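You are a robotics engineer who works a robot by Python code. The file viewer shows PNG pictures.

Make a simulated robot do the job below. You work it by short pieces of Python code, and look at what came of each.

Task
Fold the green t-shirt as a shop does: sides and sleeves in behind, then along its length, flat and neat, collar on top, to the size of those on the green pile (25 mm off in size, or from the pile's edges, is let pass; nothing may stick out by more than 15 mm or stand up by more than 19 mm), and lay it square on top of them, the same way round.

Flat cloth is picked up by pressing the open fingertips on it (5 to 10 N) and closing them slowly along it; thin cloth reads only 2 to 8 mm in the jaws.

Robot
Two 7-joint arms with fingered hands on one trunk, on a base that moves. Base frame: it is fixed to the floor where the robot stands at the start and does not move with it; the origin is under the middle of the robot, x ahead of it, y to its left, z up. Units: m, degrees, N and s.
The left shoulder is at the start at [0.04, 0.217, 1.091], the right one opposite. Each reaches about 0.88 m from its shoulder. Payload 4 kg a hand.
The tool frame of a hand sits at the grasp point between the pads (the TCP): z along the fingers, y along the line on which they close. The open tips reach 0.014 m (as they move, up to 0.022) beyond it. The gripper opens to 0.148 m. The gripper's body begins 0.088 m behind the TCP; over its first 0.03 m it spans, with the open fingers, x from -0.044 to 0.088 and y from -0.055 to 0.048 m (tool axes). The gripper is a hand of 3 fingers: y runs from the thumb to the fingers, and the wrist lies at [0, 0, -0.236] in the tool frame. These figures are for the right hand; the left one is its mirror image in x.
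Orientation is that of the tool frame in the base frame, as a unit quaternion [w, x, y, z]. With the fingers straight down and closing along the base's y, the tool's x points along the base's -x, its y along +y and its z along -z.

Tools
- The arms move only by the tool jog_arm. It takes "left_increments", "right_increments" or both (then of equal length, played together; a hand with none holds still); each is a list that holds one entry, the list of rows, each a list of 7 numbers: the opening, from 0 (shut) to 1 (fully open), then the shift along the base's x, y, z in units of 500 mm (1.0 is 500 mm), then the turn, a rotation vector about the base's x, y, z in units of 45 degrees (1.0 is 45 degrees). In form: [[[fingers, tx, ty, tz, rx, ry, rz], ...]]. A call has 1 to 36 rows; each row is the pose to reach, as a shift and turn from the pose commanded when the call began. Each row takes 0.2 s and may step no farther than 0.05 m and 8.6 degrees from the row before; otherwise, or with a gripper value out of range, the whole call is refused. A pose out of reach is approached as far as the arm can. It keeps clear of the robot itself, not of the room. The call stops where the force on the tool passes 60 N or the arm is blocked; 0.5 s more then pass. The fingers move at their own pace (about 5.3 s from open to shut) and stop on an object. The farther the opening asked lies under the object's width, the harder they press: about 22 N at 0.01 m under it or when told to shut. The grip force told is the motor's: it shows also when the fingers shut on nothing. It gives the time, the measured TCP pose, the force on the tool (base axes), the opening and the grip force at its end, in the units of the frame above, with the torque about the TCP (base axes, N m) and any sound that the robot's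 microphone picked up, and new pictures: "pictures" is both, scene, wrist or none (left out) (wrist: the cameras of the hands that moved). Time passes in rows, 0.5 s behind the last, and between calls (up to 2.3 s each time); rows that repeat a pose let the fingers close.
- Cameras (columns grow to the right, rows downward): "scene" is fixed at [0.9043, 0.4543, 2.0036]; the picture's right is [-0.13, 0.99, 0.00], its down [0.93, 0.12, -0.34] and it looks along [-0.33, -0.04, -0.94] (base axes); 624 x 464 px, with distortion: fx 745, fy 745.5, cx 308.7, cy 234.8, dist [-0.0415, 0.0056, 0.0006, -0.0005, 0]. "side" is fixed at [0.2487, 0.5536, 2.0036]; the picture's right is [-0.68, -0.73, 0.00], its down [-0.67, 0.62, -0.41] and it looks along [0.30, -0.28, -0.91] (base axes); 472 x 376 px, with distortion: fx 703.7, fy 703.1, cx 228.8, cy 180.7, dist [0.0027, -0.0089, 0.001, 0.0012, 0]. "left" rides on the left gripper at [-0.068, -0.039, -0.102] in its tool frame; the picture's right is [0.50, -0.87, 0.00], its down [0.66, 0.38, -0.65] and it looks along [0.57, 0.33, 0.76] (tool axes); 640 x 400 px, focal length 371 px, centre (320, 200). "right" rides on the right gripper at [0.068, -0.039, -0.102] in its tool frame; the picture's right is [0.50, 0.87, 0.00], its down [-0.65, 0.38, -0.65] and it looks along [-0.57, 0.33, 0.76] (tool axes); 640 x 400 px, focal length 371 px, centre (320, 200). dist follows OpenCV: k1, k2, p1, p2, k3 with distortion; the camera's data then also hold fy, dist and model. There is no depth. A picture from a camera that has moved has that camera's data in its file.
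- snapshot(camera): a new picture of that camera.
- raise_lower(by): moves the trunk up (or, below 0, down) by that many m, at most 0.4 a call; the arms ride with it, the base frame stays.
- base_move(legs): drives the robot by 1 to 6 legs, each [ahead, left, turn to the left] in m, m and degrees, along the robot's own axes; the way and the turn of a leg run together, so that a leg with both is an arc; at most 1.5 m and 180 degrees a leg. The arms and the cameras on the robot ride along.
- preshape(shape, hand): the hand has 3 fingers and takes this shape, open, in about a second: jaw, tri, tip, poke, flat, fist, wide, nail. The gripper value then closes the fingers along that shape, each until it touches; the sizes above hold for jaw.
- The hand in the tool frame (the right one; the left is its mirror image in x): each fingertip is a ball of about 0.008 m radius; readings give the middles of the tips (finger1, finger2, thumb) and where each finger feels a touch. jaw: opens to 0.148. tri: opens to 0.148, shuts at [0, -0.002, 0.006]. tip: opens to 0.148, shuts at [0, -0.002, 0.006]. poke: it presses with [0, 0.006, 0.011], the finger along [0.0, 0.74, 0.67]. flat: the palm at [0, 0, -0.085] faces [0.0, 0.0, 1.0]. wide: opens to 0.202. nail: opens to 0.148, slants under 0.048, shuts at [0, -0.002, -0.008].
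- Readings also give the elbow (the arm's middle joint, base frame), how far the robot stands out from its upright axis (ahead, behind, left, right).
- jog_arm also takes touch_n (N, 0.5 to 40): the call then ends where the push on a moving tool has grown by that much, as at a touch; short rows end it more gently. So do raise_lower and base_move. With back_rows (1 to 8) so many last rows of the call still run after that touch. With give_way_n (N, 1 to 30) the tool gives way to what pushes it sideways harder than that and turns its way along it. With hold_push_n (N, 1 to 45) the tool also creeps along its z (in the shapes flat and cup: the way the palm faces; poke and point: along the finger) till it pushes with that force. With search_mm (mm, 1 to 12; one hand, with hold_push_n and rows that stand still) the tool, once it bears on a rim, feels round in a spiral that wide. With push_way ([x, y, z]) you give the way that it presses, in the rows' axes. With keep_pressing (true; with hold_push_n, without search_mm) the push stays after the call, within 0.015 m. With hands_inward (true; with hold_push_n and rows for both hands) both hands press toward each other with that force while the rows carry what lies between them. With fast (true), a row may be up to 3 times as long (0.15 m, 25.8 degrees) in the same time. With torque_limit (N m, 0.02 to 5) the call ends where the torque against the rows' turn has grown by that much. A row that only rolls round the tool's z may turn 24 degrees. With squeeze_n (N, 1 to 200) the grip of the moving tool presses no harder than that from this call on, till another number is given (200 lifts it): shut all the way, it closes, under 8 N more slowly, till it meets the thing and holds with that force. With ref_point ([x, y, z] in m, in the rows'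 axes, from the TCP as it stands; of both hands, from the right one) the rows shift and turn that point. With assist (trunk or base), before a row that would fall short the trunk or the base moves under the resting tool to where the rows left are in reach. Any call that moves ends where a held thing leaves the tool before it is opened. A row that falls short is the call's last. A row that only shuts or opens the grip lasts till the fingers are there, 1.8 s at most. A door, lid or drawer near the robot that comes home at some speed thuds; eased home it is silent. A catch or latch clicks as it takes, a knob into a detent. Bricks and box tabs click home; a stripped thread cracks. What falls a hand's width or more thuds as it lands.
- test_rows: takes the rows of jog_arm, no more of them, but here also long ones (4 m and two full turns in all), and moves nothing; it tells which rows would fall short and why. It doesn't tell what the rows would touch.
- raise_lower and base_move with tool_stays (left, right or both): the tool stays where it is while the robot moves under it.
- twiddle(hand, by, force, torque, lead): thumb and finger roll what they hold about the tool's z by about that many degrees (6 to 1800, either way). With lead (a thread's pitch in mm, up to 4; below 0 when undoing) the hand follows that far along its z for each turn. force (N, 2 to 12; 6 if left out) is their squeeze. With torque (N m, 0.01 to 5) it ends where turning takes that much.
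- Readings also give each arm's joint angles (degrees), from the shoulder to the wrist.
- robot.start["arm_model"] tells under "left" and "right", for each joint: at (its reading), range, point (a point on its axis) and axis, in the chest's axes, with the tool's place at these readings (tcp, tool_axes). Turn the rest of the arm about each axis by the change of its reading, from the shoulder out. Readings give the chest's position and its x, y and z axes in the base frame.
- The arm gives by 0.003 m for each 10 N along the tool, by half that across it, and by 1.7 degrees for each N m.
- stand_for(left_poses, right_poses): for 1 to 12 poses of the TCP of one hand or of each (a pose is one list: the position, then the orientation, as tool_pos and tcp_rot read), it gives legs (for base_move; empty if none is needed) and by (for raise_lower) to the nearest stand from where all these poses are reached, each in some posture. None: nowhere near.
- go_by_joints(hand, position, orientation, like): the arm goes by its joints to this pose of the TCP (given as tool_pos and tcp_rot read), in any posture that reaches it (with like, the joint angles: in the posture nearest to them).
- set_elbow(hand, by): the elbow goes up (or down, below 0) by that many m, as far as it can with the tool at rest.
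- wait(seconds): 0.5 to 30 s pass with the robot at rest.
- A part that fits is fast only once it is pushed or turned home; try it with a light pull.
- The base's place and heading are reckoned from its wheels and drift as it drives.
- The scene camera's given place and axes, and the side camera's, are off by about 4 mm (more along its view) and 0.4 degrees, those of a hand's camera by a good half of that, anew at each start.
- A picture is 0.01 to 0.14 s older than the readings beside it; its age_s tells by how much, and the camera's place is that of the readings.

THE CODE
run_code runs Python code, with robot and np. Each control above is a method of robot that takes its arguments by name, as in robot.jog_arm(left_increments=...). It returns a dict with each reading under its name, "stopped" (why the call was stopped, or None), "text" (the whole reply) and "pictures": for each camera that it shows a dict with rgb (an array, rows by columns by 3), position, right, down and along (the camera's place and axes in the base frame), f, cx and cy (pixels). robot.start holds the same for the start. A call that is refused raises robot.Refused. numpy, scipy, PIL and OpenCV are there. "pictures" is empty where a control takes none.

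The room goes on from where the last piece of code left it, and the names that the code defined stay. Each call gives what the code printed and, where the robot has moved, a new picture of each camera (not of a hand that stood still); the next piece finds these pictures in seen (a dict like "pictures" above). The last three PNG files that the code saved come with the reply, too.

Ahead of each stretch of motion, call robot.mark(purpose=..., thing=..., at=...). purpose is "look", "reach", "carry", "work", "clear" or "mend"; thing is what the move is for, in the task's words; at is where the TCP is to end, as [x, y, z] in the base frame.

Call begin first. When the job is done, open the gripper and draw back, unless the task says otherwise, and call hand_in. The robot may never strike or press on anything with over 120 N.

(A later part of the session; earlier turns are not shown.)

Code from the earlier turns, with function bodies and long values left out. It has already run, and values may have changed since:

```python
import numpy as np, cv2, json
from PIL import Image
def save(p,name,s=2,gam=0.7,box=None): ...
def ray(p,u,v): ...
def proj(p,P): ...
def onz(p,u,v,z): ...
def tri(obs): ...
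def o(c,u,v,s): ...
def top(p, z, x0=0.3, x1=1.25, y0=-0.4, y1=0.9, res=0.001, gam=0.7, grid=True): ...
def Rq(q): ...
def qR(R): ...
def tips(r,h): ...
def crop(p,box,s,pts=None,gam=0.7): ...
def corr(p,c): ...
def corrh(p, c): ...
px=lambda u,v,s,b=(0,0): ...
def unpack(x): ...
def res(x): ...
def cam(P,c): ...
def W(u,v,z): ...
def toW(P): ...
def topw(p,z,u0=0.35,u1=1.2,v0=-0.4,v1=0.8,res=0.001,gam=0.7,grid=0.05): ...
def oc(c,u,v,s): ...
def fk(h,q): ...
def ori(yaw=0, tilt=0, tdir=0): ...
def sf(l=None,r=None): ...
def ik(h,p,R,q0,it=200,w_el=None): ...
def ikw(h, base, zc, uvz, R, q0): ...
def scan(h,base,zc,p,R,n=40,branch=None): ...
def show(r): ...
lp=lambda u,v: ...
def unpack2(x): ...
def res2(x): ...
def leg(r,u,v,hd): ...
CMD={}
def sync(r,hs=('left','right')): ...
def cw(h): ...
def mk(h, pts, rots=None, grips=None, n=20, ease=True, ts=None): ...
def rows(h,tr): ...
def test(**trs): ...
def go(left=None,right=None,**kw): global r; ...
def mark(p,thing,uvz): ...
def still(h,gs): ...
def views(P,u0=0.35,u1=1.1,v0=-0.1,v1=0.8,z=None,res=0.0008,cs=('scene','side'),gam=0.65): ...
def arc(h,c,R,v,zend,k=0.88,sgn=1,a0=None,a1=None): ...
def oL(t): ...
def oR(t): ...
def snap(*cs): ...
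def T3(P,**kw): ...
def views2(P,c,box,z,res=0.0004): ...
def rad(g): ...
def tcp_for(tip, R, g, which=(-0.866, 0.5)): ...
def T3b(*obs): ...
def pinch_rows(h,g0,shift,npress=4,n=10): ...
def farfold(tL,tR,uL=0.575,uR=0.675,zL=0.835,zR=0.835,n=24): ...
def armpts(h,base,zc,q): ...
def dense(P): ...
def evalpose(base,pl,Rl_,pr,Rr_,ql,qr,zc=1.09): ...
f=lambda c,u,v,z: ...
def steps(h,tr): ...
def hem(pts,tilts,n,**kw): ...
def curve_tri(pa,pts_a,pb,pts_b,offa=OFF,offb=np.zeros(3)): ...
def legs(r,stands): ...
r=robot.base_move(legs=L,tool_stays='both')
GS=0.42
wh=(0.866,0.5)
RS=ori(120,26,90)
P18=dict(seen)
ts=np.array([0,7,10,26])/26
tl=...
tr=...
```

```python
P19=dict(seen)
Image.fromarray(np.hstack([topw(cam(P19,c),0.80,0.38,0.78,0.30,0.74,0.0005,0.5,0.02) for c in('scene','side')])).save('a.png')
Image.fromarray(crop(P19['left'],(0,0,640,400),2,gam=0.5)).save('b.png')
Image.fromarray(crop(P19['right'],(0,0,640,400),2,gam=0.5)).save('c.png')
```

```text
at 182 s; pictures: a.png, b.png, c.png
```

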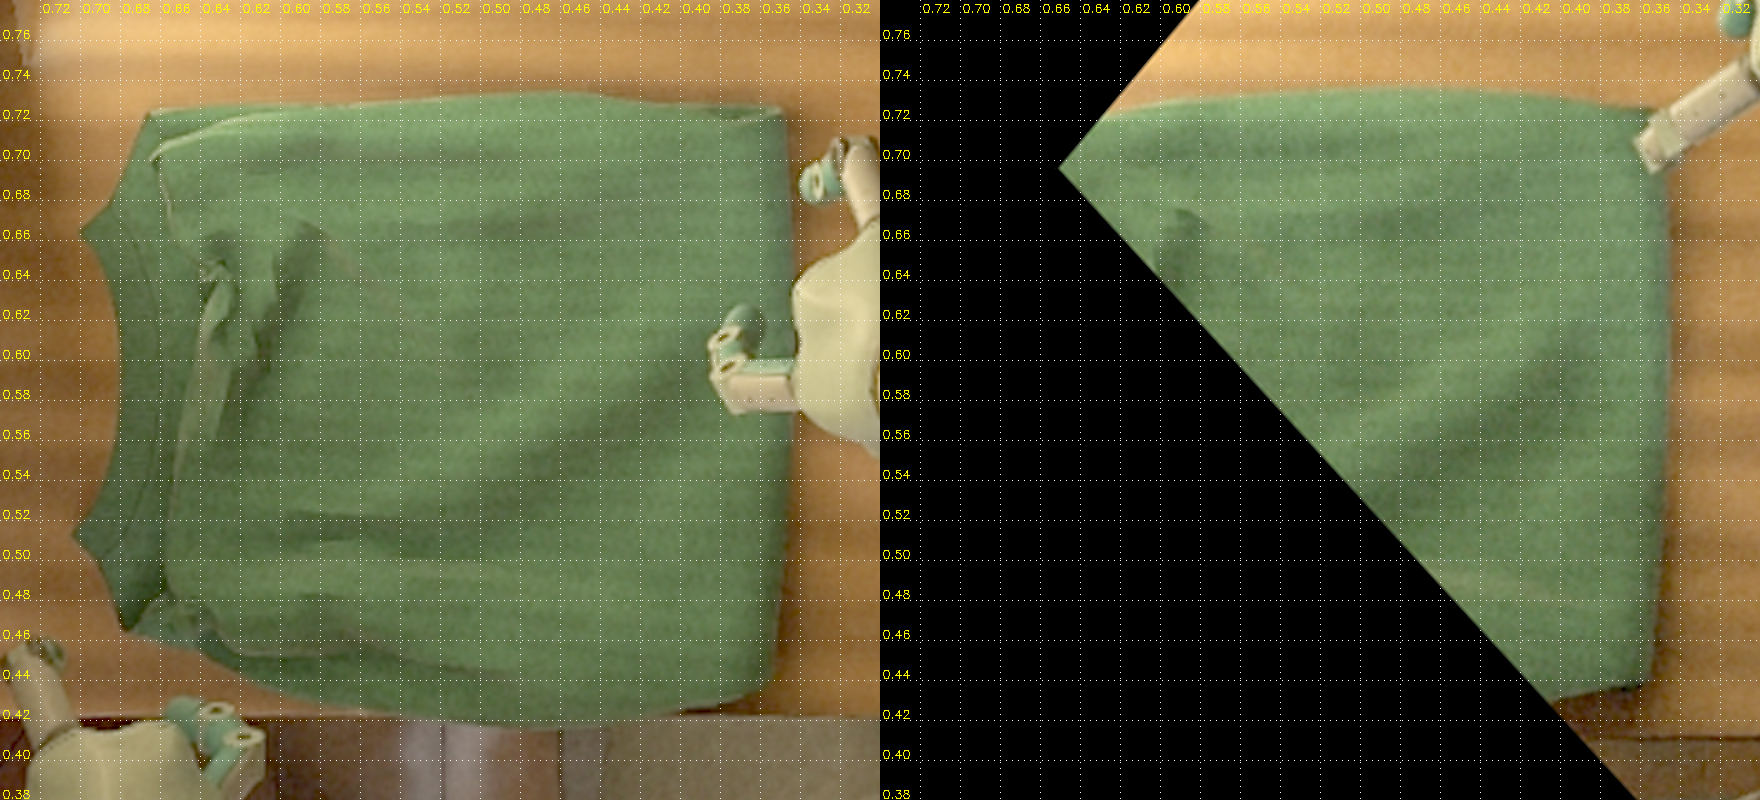

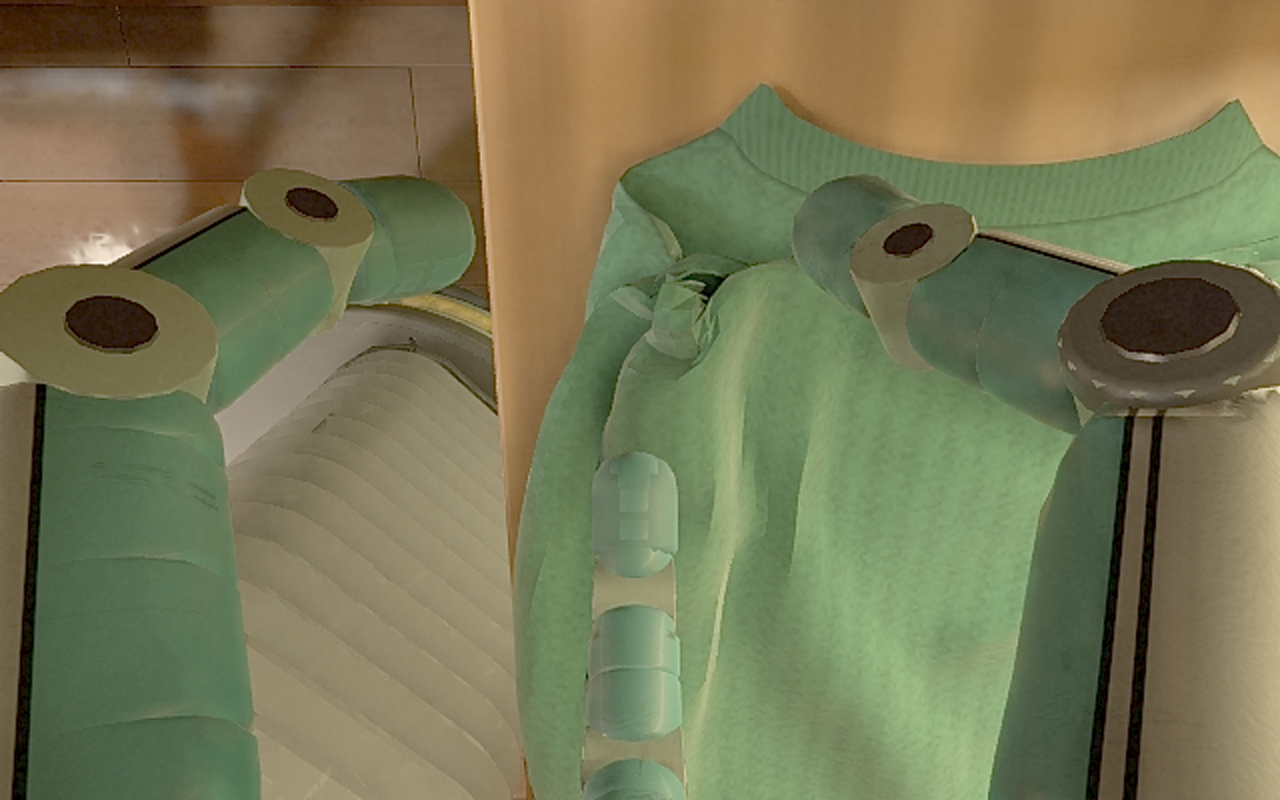

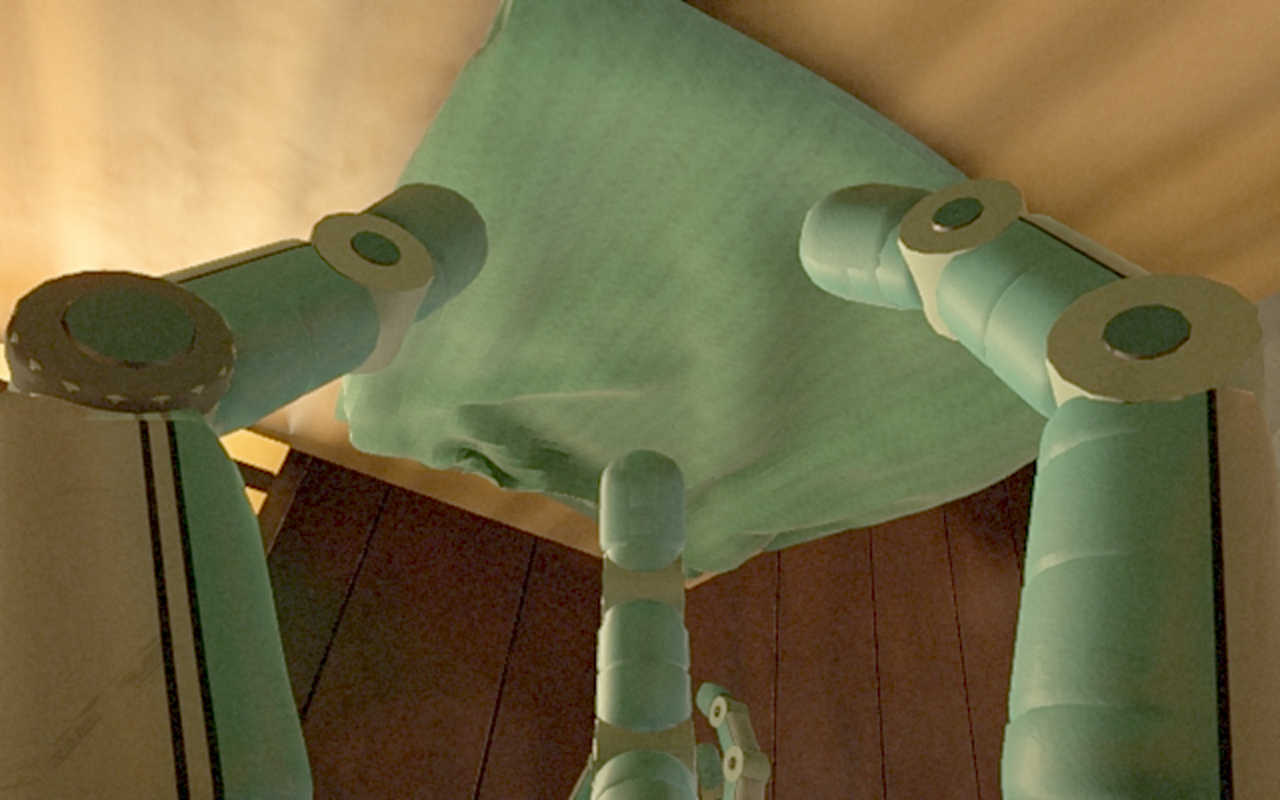

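```python
Image.fromarray(np.hstack([crop(P18['left'],(180,120,320,320),5,gam=0.42),crop(P19['left'],(270,70,410,270),5,gam=0.45)])).save('a.png')
for n,a,b in[('triangle',(251,520),(609,294)),('ridge end',(350,715),(675,380)),('ridge left',(270,680),(645,340)),('rosette',(410,675),(697,355)),('shoulder',(255,320),(617,182)),('neck',(570,78),(765,84)),('flap corner',(410,435),(682,257))]:
    print(n,T3b((P18,'left',*px(*a,3,(130,40))),(P19,'left',*px(*b,2))))
```

```text
triangle (array([0.4639, 0.6464, 0.7945]), [0.0005, 0.0005])
ridge end (array([0.4849, 0.6273, 0.8255]), [0.0006, 0.0006])
ridge left (array([0.4769, 0.6412, 0.8381]), [0.0024, 0.0024])
rosette (array([0.4924, 0.6337, 0.8238]), [0.0007, 0.0007])
shoulder (array([0.4674, 0.6808, 0.7979]), [0.0031, 0.0031])
neck (array([0.5143, 0.7128, 0.7856]), [0.0003, 0.0003])
flap corner (array([0.4887, 0.6584, 0.7888]), [0.0, 0.0])
at 182 s; pictures: a.png
```

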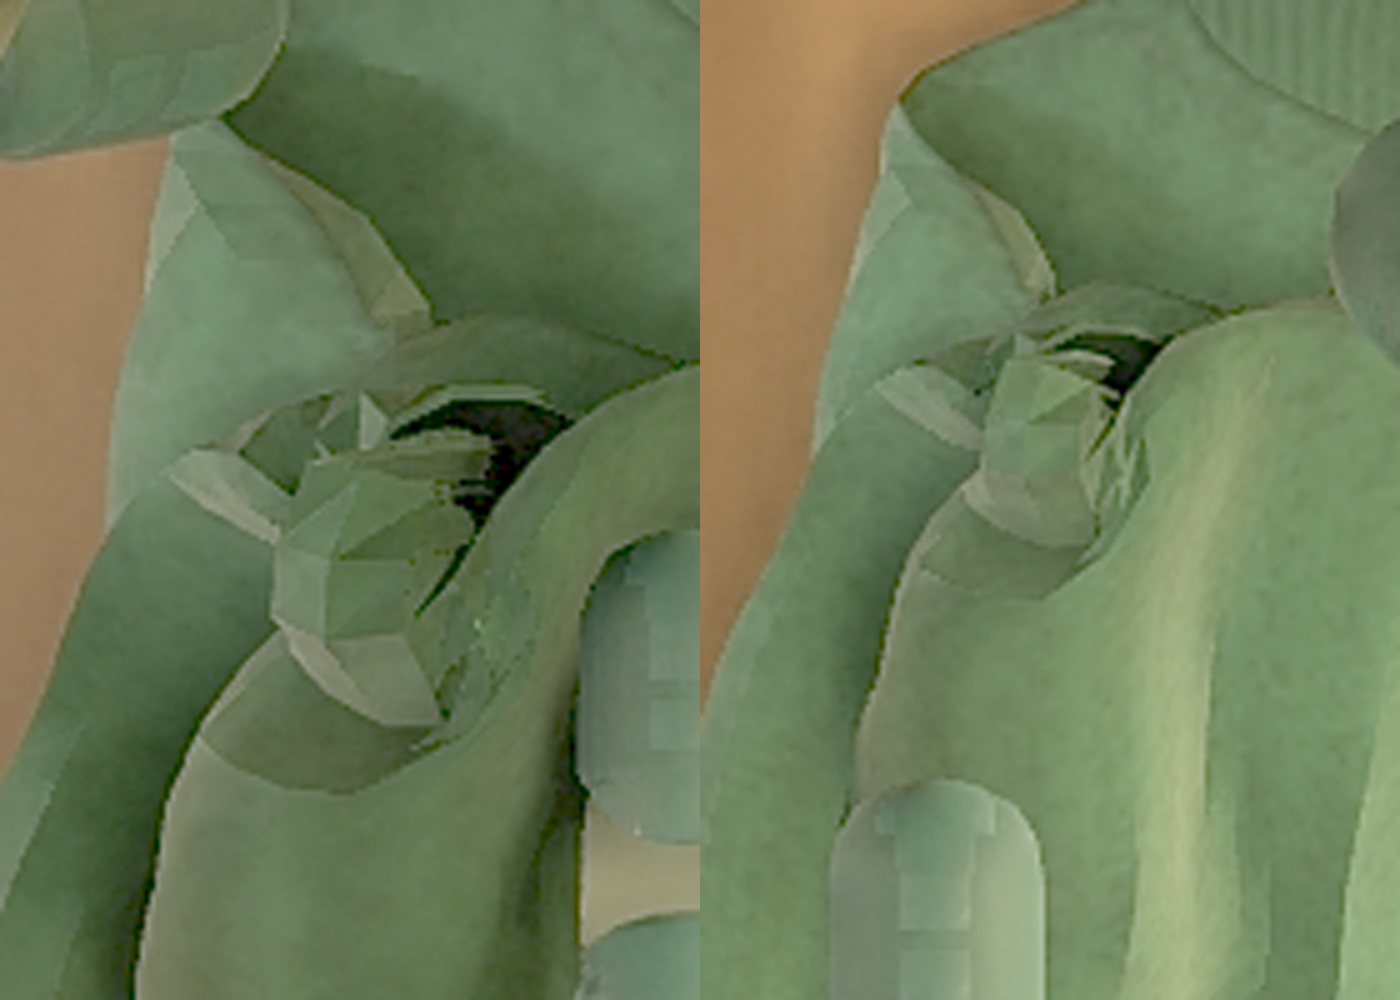

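```python
OFF=np.array([-0.005,-0.004,0])
RL=ori(180,24,150)
wp=[(0.535,0.595,0.83),(0.528,0.598,0.802),(0.485,0.622,0.801),(0.442,0.648,0.797),(0.436,0.652,0.825)]
ts=np.array([0,9,13,19,26,29,34])/34
tl=mk('left',[tcp_for(p,RL,GS,wh) for p in wp]+[tcp_for((0.44,0.645,0.875),RL,GS,wh)],[RL]*6,n=34,ts=ts,ease=False)
print(steps('left',tl));test(left=tl)
for p in(wp[1],wp[4]):
    q,e,el=ikw('left',(0.152,0.232,44),1.09,tcp_for(p,RL,GS,wh),RL,r['left_joint angles']);print(q.round(),round(e,4),el)
```

```text
(np.float64(0.0135), np.float64(6.68))
every row is in reach
left fingertips at the last pose, as now bent (base frame): [[0.325, 0.679, 0.907], [0.387, 0.686, 0.884], [0.353, 0.739, 0.907]]
[  91.   -1. -102.   67. -133.  130.   66.] 0.0 [0.3189 0.6468 1.0949]
[  95.   17. -101.   90. -134.  131.   70.] 0.0002 [0.2342 0.7225 1.1158]
at 182 s; pictures: scene, side
```

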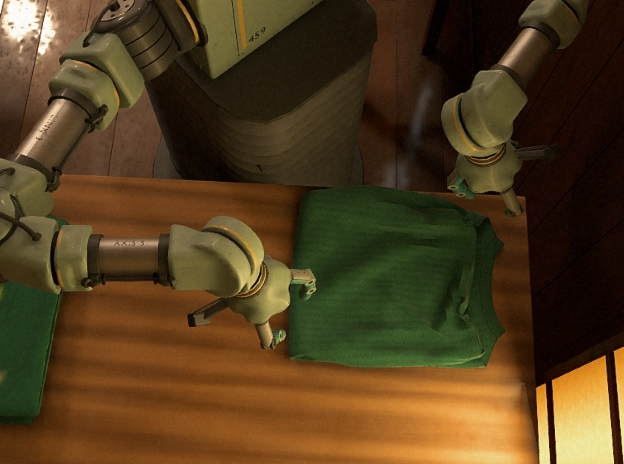

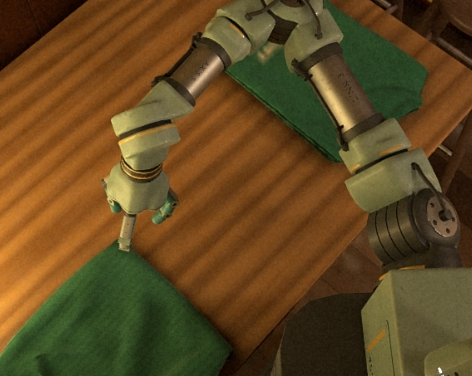

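```python
mark('mend','bunched near hem corner of the green t-shirt',tl[25][0])
go(tl,None)
PP=snap('scene','left','right');P20=PP
Image.fromarray(topw(cam(PP,'scene'),0.80,0.38,0.78,0.30,0.74,0.0005,0.5,0.02)).save('a.png')
Image.fromarray(crop(PP['left'],(0,0,640,400),2,gam=0.5)).save('b.png')
```

```text
t 188.9 stopped None base [0.1353, 0.2472, 48.6] chest z 1.088
  left W [0.415  0.6673 0.9041] F [0.2, 0.6, -1.5] w 0.0612 grip 0.1 q [ 101.   17. -101.   90. -131.  136.   67.] elbow [0.23 0.72 1.15]
     tips [[-0.0329, 0.019, 0.0056], [0.0339, 0.0193, 0.0053], [0.0001, -0.0392, 0.0063]] {}
  right W [0.6841 0.335  0.9403] F [-1.4, -0.4, -0.1] w 0.0608 grip 0.1 q [ 123.   64. -116.  118. -102.   86.   70.] elbow [ 0.67 -0.01  1.18]
     tips [[0.0324, 0.0179, 0.0061], [-0.0345, 0.0183, 0.0062], [0.0002, -0.0393, 0.0065]] {}
at 189 s; pictures: scene, left, side, a.png, b.png
```

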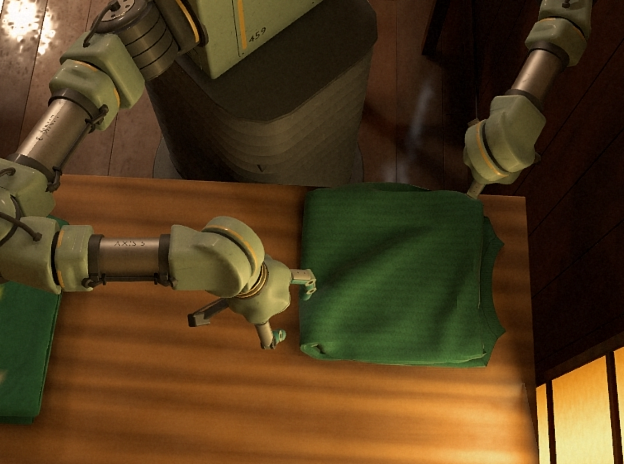

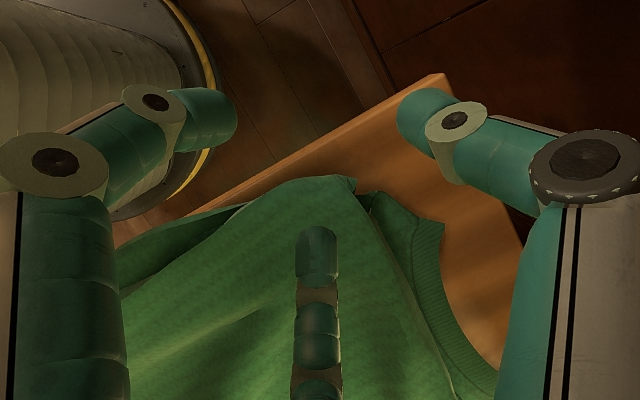

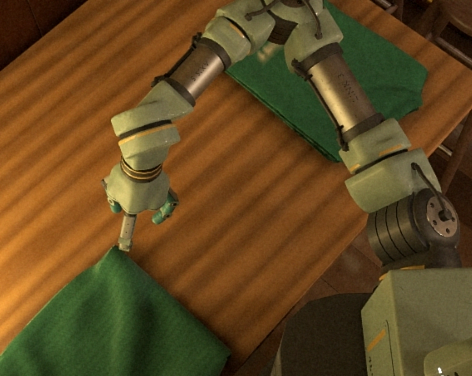

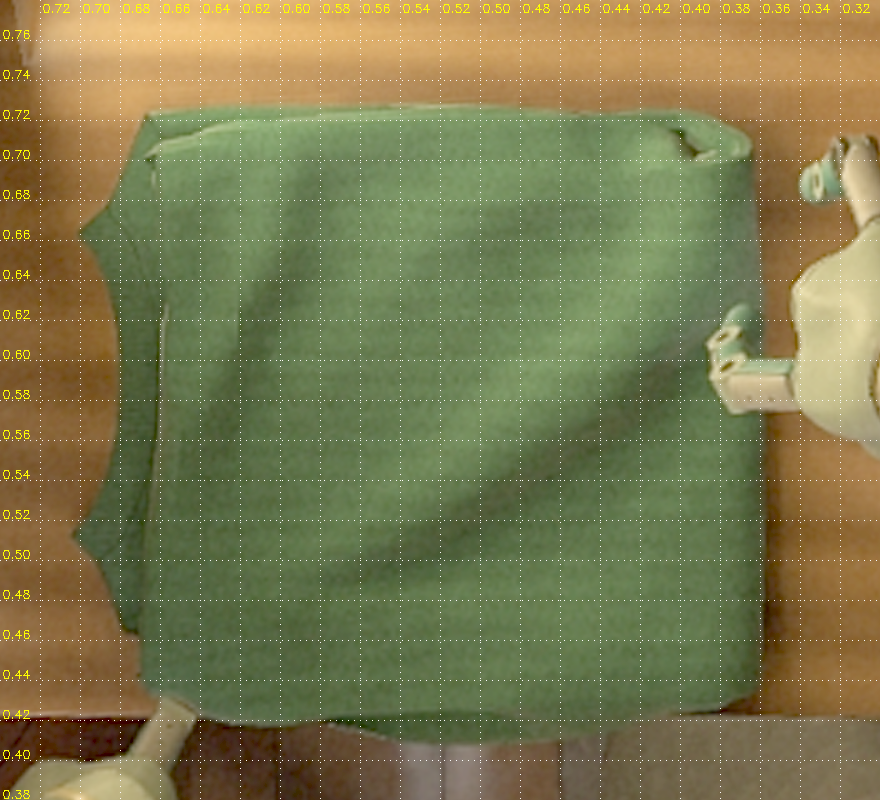

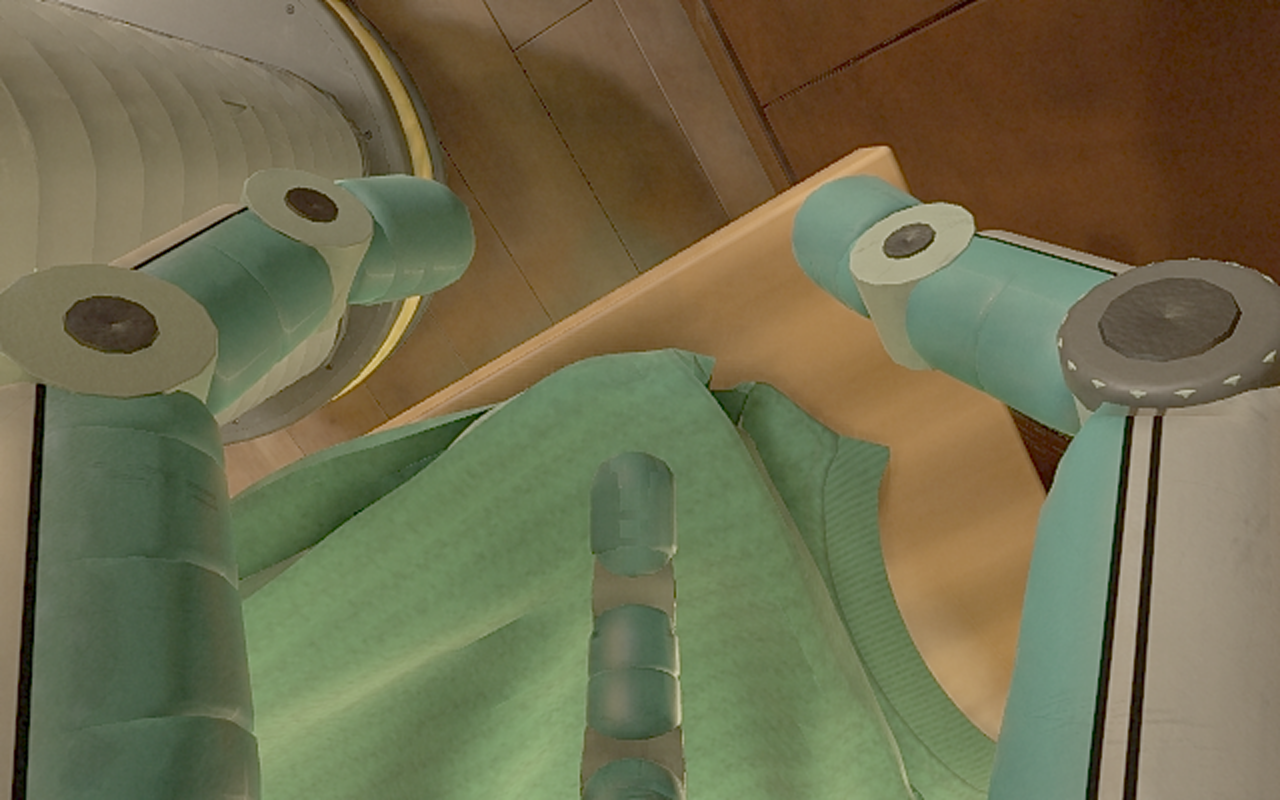

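```python
c0=np.array([0.578,0.52])
tl=mk('left',[(0.52,0.58,0.89),(*c0,0.85)],[ori(135,8,150),ori(120)],[0.8,1.0],n=17)
tr=mk('right',[(0.66,0.12,0.95)],[ori(90)],[GS],n=17)
print(steps('left',tl),steps('right',tr));test(left=tl,right=tr)
mark('reach','middle of the folded green t-shirt',(*c0,0.803))
go(tl,tr)
go(mk('left',[(*c0,0.82),(*c0,0.797)],n=10,ease=False,ts=np.array([0,.4,1])),None,touch_n=3.5)
```

```text
(np.float64(0.0173), np.float64(6.22)) (np.float64(0.0164), np.float64(1.17))
every row is in reach
left fingertips at the last pose, as now bent (base frame): [[0.5, 0.589, 0.844], [0.538, 0.534, 0.844], [0.567, 0.595, 0.844]]
right fingertips at the last pose, as now bent (base frame): [[0.635, 0.148, 0.945], [0.629, 0.215, 0.945], [0.689, 0.186, 0.945]]
t 192.7 stopped None base [0.1353, 0.2472, 48.6] chest z 1.0864
  left W [0.5817 0.5261 0.85  ] F [0.0, 0.3, 0.8] w 0.1478 grip 0.0 q [  91.   -1.  -91.   74. -124.  108.   27.] elbow [0.32 0.64 1.09]
     tips [[-0.0712, 0.0411, 0.0053], [0.0712, 0.0416, 0.006], [0.0003, -0.0822, 0.0055]] {}
  right W [0.664  0.1262 0.9506] F [0.1, 0.4, 0.2] w 0.0608 grip 0.0 q [ 142.   90. -120.  129. -127.  136.   34.] elbow [ 0.61 -0.13  1.1 ]
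     tips [[0.0324, 0.0179, 0.0061], [-0.0345, 0.0183, 0.0062], [0.0002, -0.0393, 0.0065]] {}
t 195.8 stopped stopped in row 10 (left hand): the force on the tool changed by as much as was asked; the commanded pose now lies on the row's line, as far along as the tool got base [0.1353, 0.2472, 48.6] chest z 1.0864
  left W [0.5822 0.5257 0.8015] F [-0.2, -0.3, 2.6] w 0.1474 grip 0.1 q [  86.   -2.  -92.   73. -126.  104.   28.] elbow [0.32 0.64 1.06]
     tips [[-0.0712, 0.0411, 0.0053], [0.0712, 0.0416, 0.006], [0.0007, -0.0821, 0.0051]] {}
  right W [0.6643 0.1263 0.9505] F [0.2, 0.6, 0.3] w 0.0608 grip 0.2 q [ 142.   90. -120.  129. -127.  136.   34.] elbow [ 0.61 -0.13  1.1 ]
     tips [[0.0324, 0.0179, 0.0061], [-0.0345, 0.0183, 0.0062], [0.0002, -0.0393, 0.0065]] {}
at 196 s; pictures: scene, right, left, side
```

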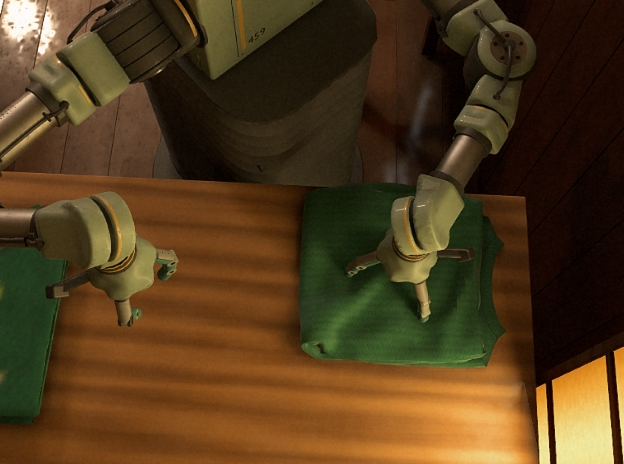

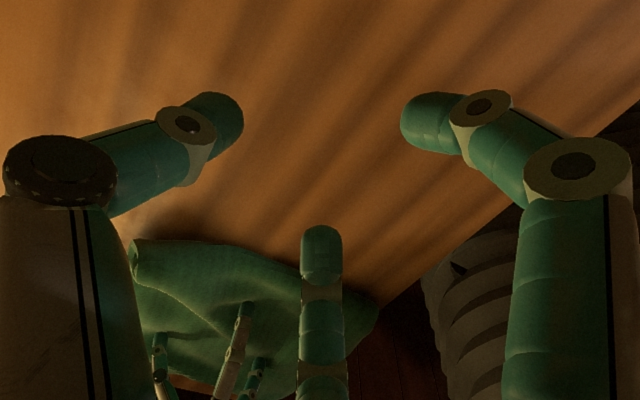

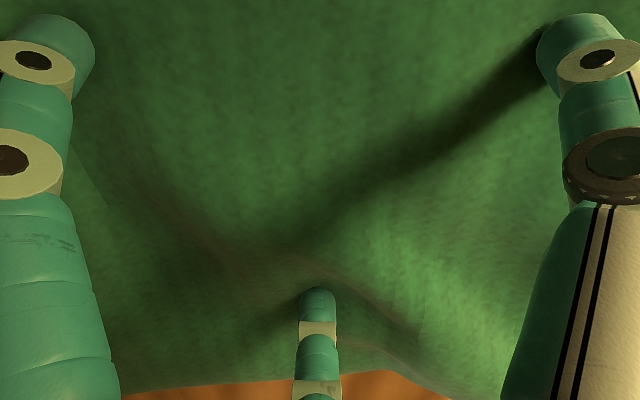

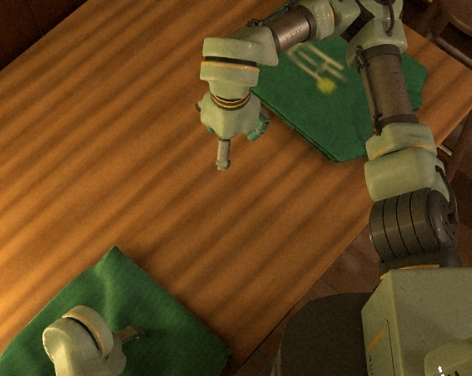

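```python
import inspect
print(CMD, OFF)
show(r)
P=snap('scene','side','left','right')
print(P.keys())
```

```text
{'left': [array([0.5357, 0.573 , 0.8015]), Rotation.from_matrix(array([[ 0.5695, -0.822 ,  0.0018],
                            [-0.822 , -0.5695, -0.0009],
                            [ 0.0018, -0.0009, -1.    ]])), np.float64(1.0)], 'right': [array([0.6521, 0.1798, 0.95  ]), Rotation.from_matrix(array([[ 0.0845, -0.9964,  0.    ],
                            [-0.9964, -0.0845, -0.    ],
                            [ 0.    , -0.    , -1.    ]])), np.float64(0.42)]} [-0.005 -0.004  0.   ]
t 195.8 stopped stopped in row 10 (left hand): the force on the tool changed by as much as was asked; the commanded pose now lies on the row's line, as far along as the tool got base [0.1353, 0.2472, 48.6] chest z 1.0864
  left W [0.5822 0.5257 0.8015] F [-0.2, -0.3, 2.6] w 0.1474 grip 0.1 q [  86.   -2.  -92.   73. -126.  104.   28.] elbow [0.32 0.64 1.06]
     tips [[-0.0712, 0.0411, 0.0053], [0.0712, 0.0416, 0.006], [0.0007, -0.0821, 0.0051]] {}
  right W [0.6643 0.1263 0.9505] F [0.2, 0.6, 0.3] w 0.0608 grip 0.2 q [ 142.   90. -120.  129. -127.  136.   34.] elbow [ 0.61 -0.13  1.1 ]
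     tips [[0.0324, 0.0179, 0.0061], [-0.0345, 0.0183, 0.0062], [0.0002, -0.0393, 0.0065]] {}
dict_keys(['scene', 'side', 'left', 'right'])
at 198 s; pictures: none, as the robot has not moved
```

```python
views(P,0.33,0.95,-0.4,0.8,z=0.80,res=0.001)
Image.fromarray(np.vstack([crop(P['left'],(0,0,640,400),1.5),crop(P['right'],(0,0,640,400),1.5)])).save('hands.png')
```

```text
at 198 s; pictures: top_scene.png, top_side.png, hands.png
```

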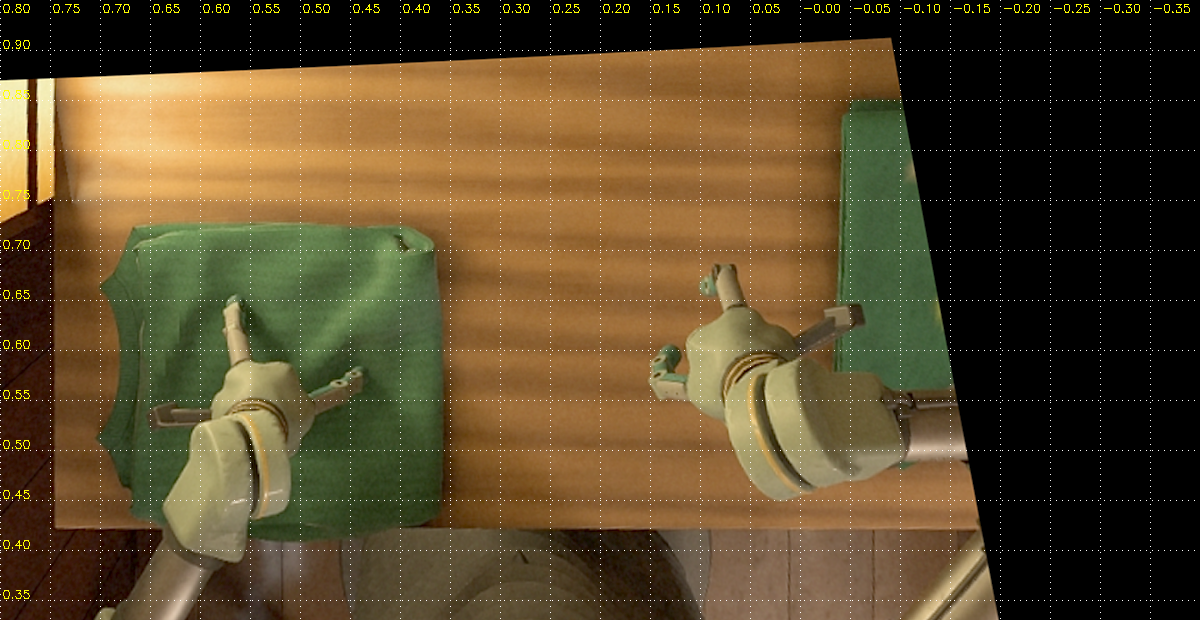

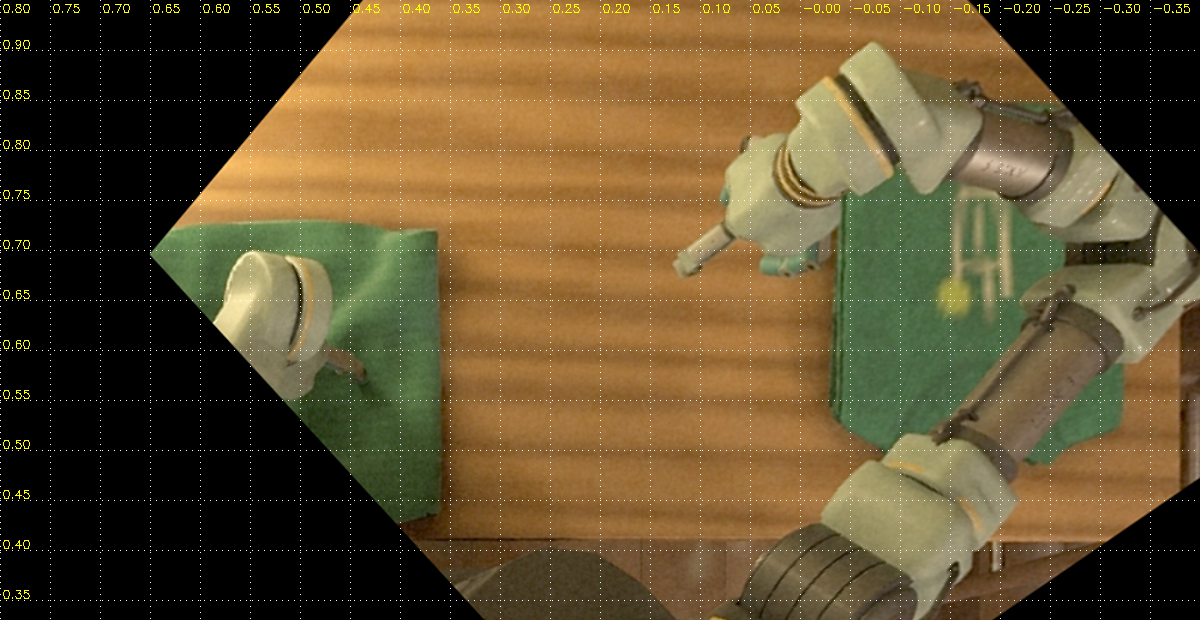

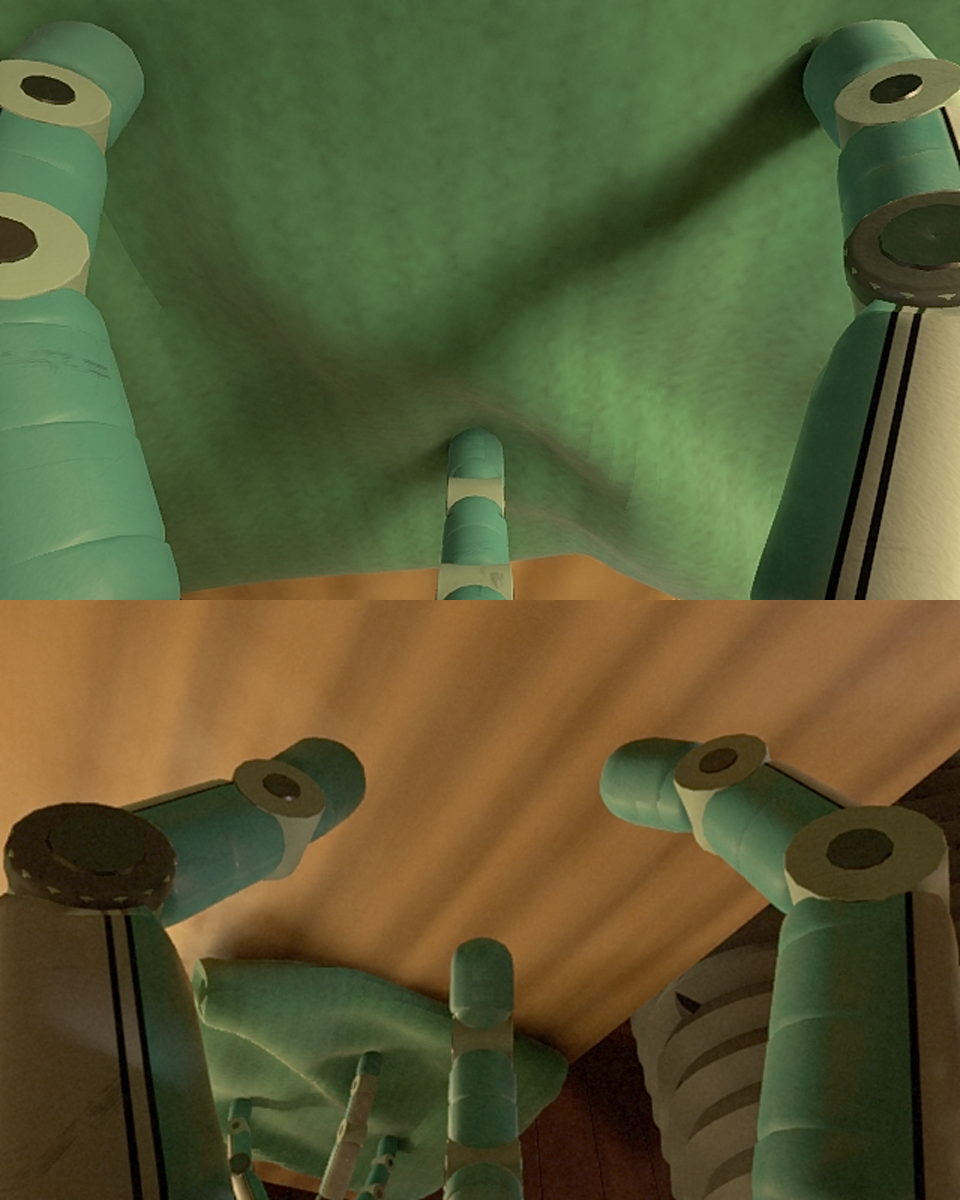

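```python
z0=cw('left')[2]
trL=mk('left',[(0.635,0.43,z0)],[ori(150)],[1.0],n=13)
trL=still('left',[1.0,1.0])+trL
print(steps('left',trL))
test(left=trL)
mark('work','green t-shirt (slide the packet round on the table)',(0.635,0.43,z0))
go(left=trL,hold_push_n=6)
P=snap('scene','side','left','right')
views(P,0.33,0.95,0.0,0.8,z=0.80,res=0.0008)
```

```text
(np.float64(0.011), np.float64(3.07))
every row is in reach
left fingertips at the last pose, as now bent (base frame): [[0.519, 0.479, 0.795], [0.647, 0.419, 0.795], [0.635, 0.561, 0.795]]
t 201.0 stopped None base [0.1353, 0.2472, 48.6] chest z 1.0865
  left W [0.6395 0.4347 0.8001] F [-1.6, 2.1, 5.8] w 0.1474 grip 0.0 q [  84.  -19.  -90.   53. -130.  106.   55.] elbow [0.38 0.54 1.05]
     tips [[-0.0712, 0.0411, 0.0053], [0.0712, 0.0416, 0.006], [0.0007, -0.0821, 0.0051]] {}
  right W [0.6638 0.1261 0.9509] F [0.1, 0.3, 0.1] w 0.0608 grip 0.0 q [ 142.   90. -120.  129. -127.  136.   34.] elbow [ 0.61 -0.13  1.1 ]
     tips [[0.0324, 0.0179, 0.0061], [-0.0345, 0.0183, 0.0062], [0.0002, -0.0393, 0.0065]] {}
at 201 s; pictures: scene, left, side, top_scene.png, top_side.png
```

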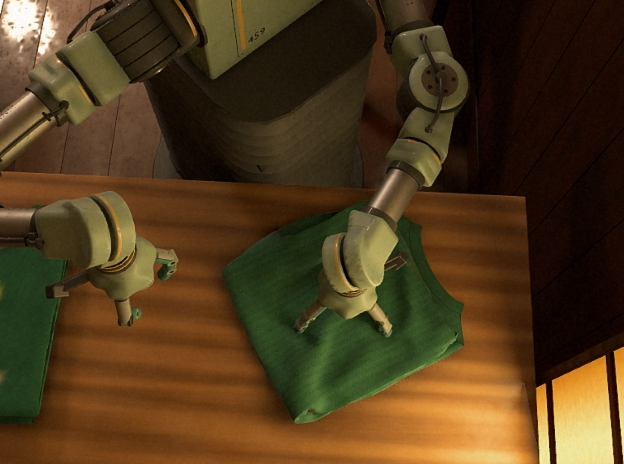

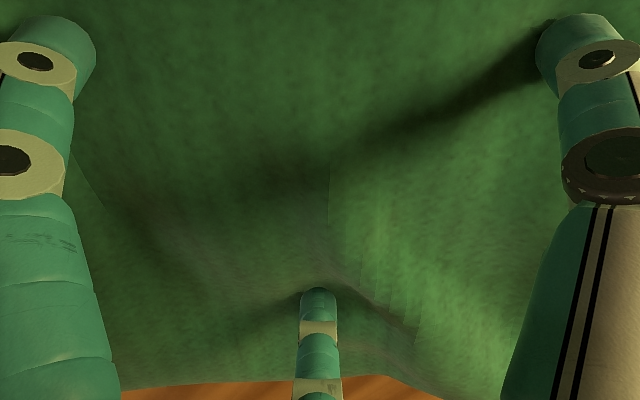

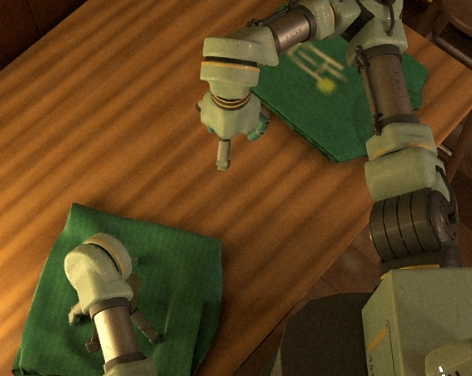

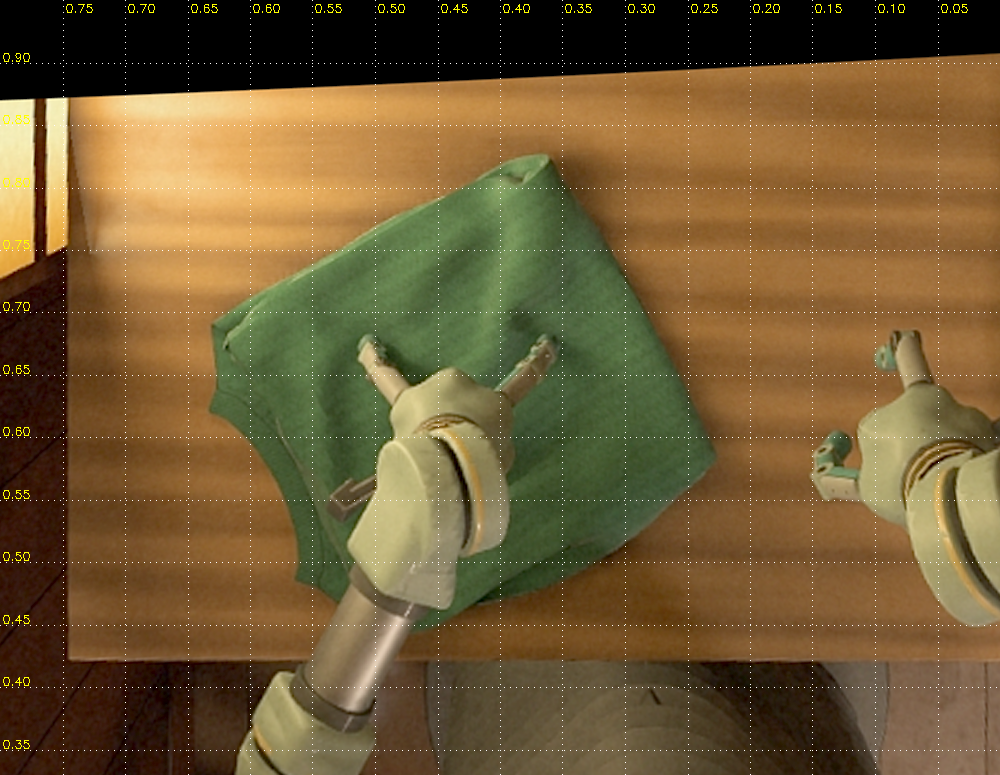

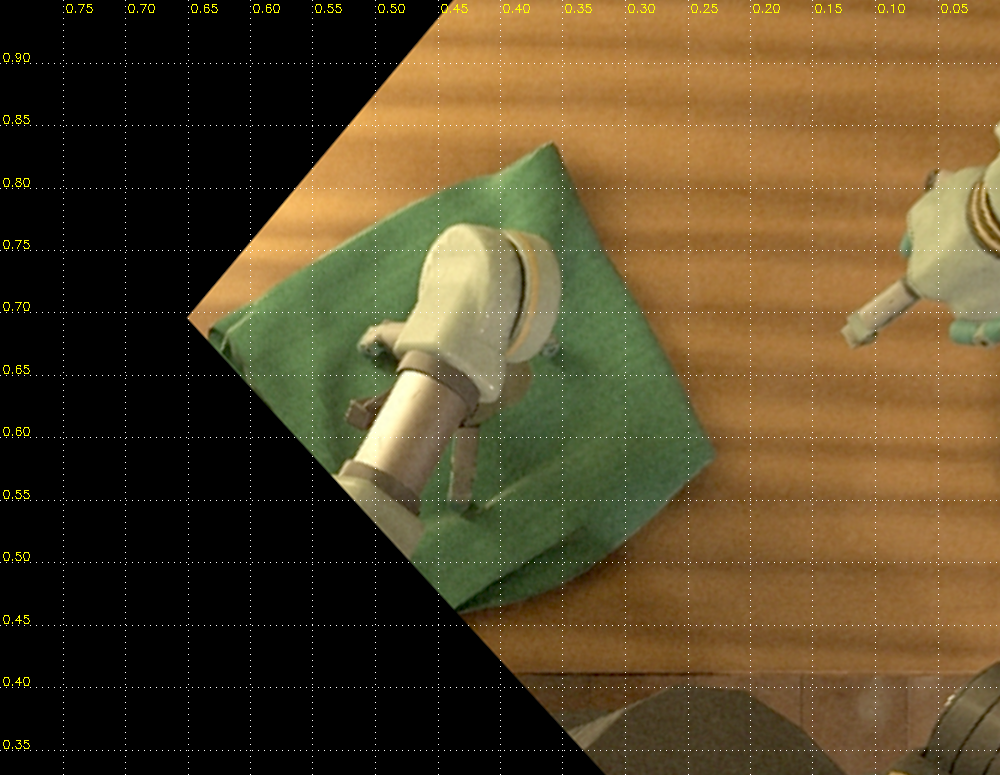

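```python
z0=cw('left')[2]
trL=mk('left',[(0.64,0.365,z0),(0.612,0.31,z0)],[ori(181),ori(213)],[1.0,1.0],n=22)
print(steps('left',trL))
test(left=trL)
mark('work','green t-shirt (slide the packet round on the table)',(0.612,0.31,z0))
go(left=trL,hold_push_n=6)
P=snap('scene','side','left','right')
views(P,0.33,0.95,0.0,0.8,z=0.80,res=0.0008)
Image.fromarray(np.vstack([crop(P['left'],(0,0,640,400),1.5),crop(P['right'],(0,0,640,400),1.5)])).save('hands.png')
```

```text
(np.float64(0.0073), np.float64(3.93))
left hand would fall short: row 7, 8, 9, 10, 11, 12, 13, 14, 15, 16, 17, 18, 19, 20, 21, 22 (row 7: joint 2 at its end (1 is at the shoulder); short by 0.006 m and 3.0 degrees; no clear posture reaches the last pose from here; it does with the base -0.071 m ahead and -0.071 to the left; it does with the tool turned by [-2.0, -15.0, 0.0] degrees about the base axes; with assist the robot looks for a place from which the rows are in reach)
left fingertips at the last pose, as now bent (base frame): [[0.557, 0.288, 0.793], [0.67, 0.376, 0.792], [0.537, 0.429, 0.792]]
t 203.3 stopped None base [0.1353, 0.2472, 48.6] chest z 1.0865
  left W [0.6441 0.4064 0.8001] F [-0.3, 2.2, 6.3] w 0.1478 grip 0.1 q [  83.  -23.  -89.   51. -132.  108.   69.] elbow [0.38 0.52 1.05]
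     tips [[-0.0712, 0.0411, 0.0053], [0.0719, 0.0401, 0.0057], [0.0007, -0.0821, 0.0051]] {}
  right W [0.6638 0.1262 0.9508] F [0.2, 0.3, 0.5] w 0.0608 grip 0.0 q [ 142.   90. -120.  129. -126.  136.   34.] elbow [ 0.61 -0.13  1.1 ]
     tips [[0.0324, 0.0179, 0.0061], [-0.0345, 0.0183, 0.0062], [0.0002, -0.0393, 0.0065]] {}
at 204 s; pictures: scene, left, side, top_scene.png, top_side.png, hands.png
```

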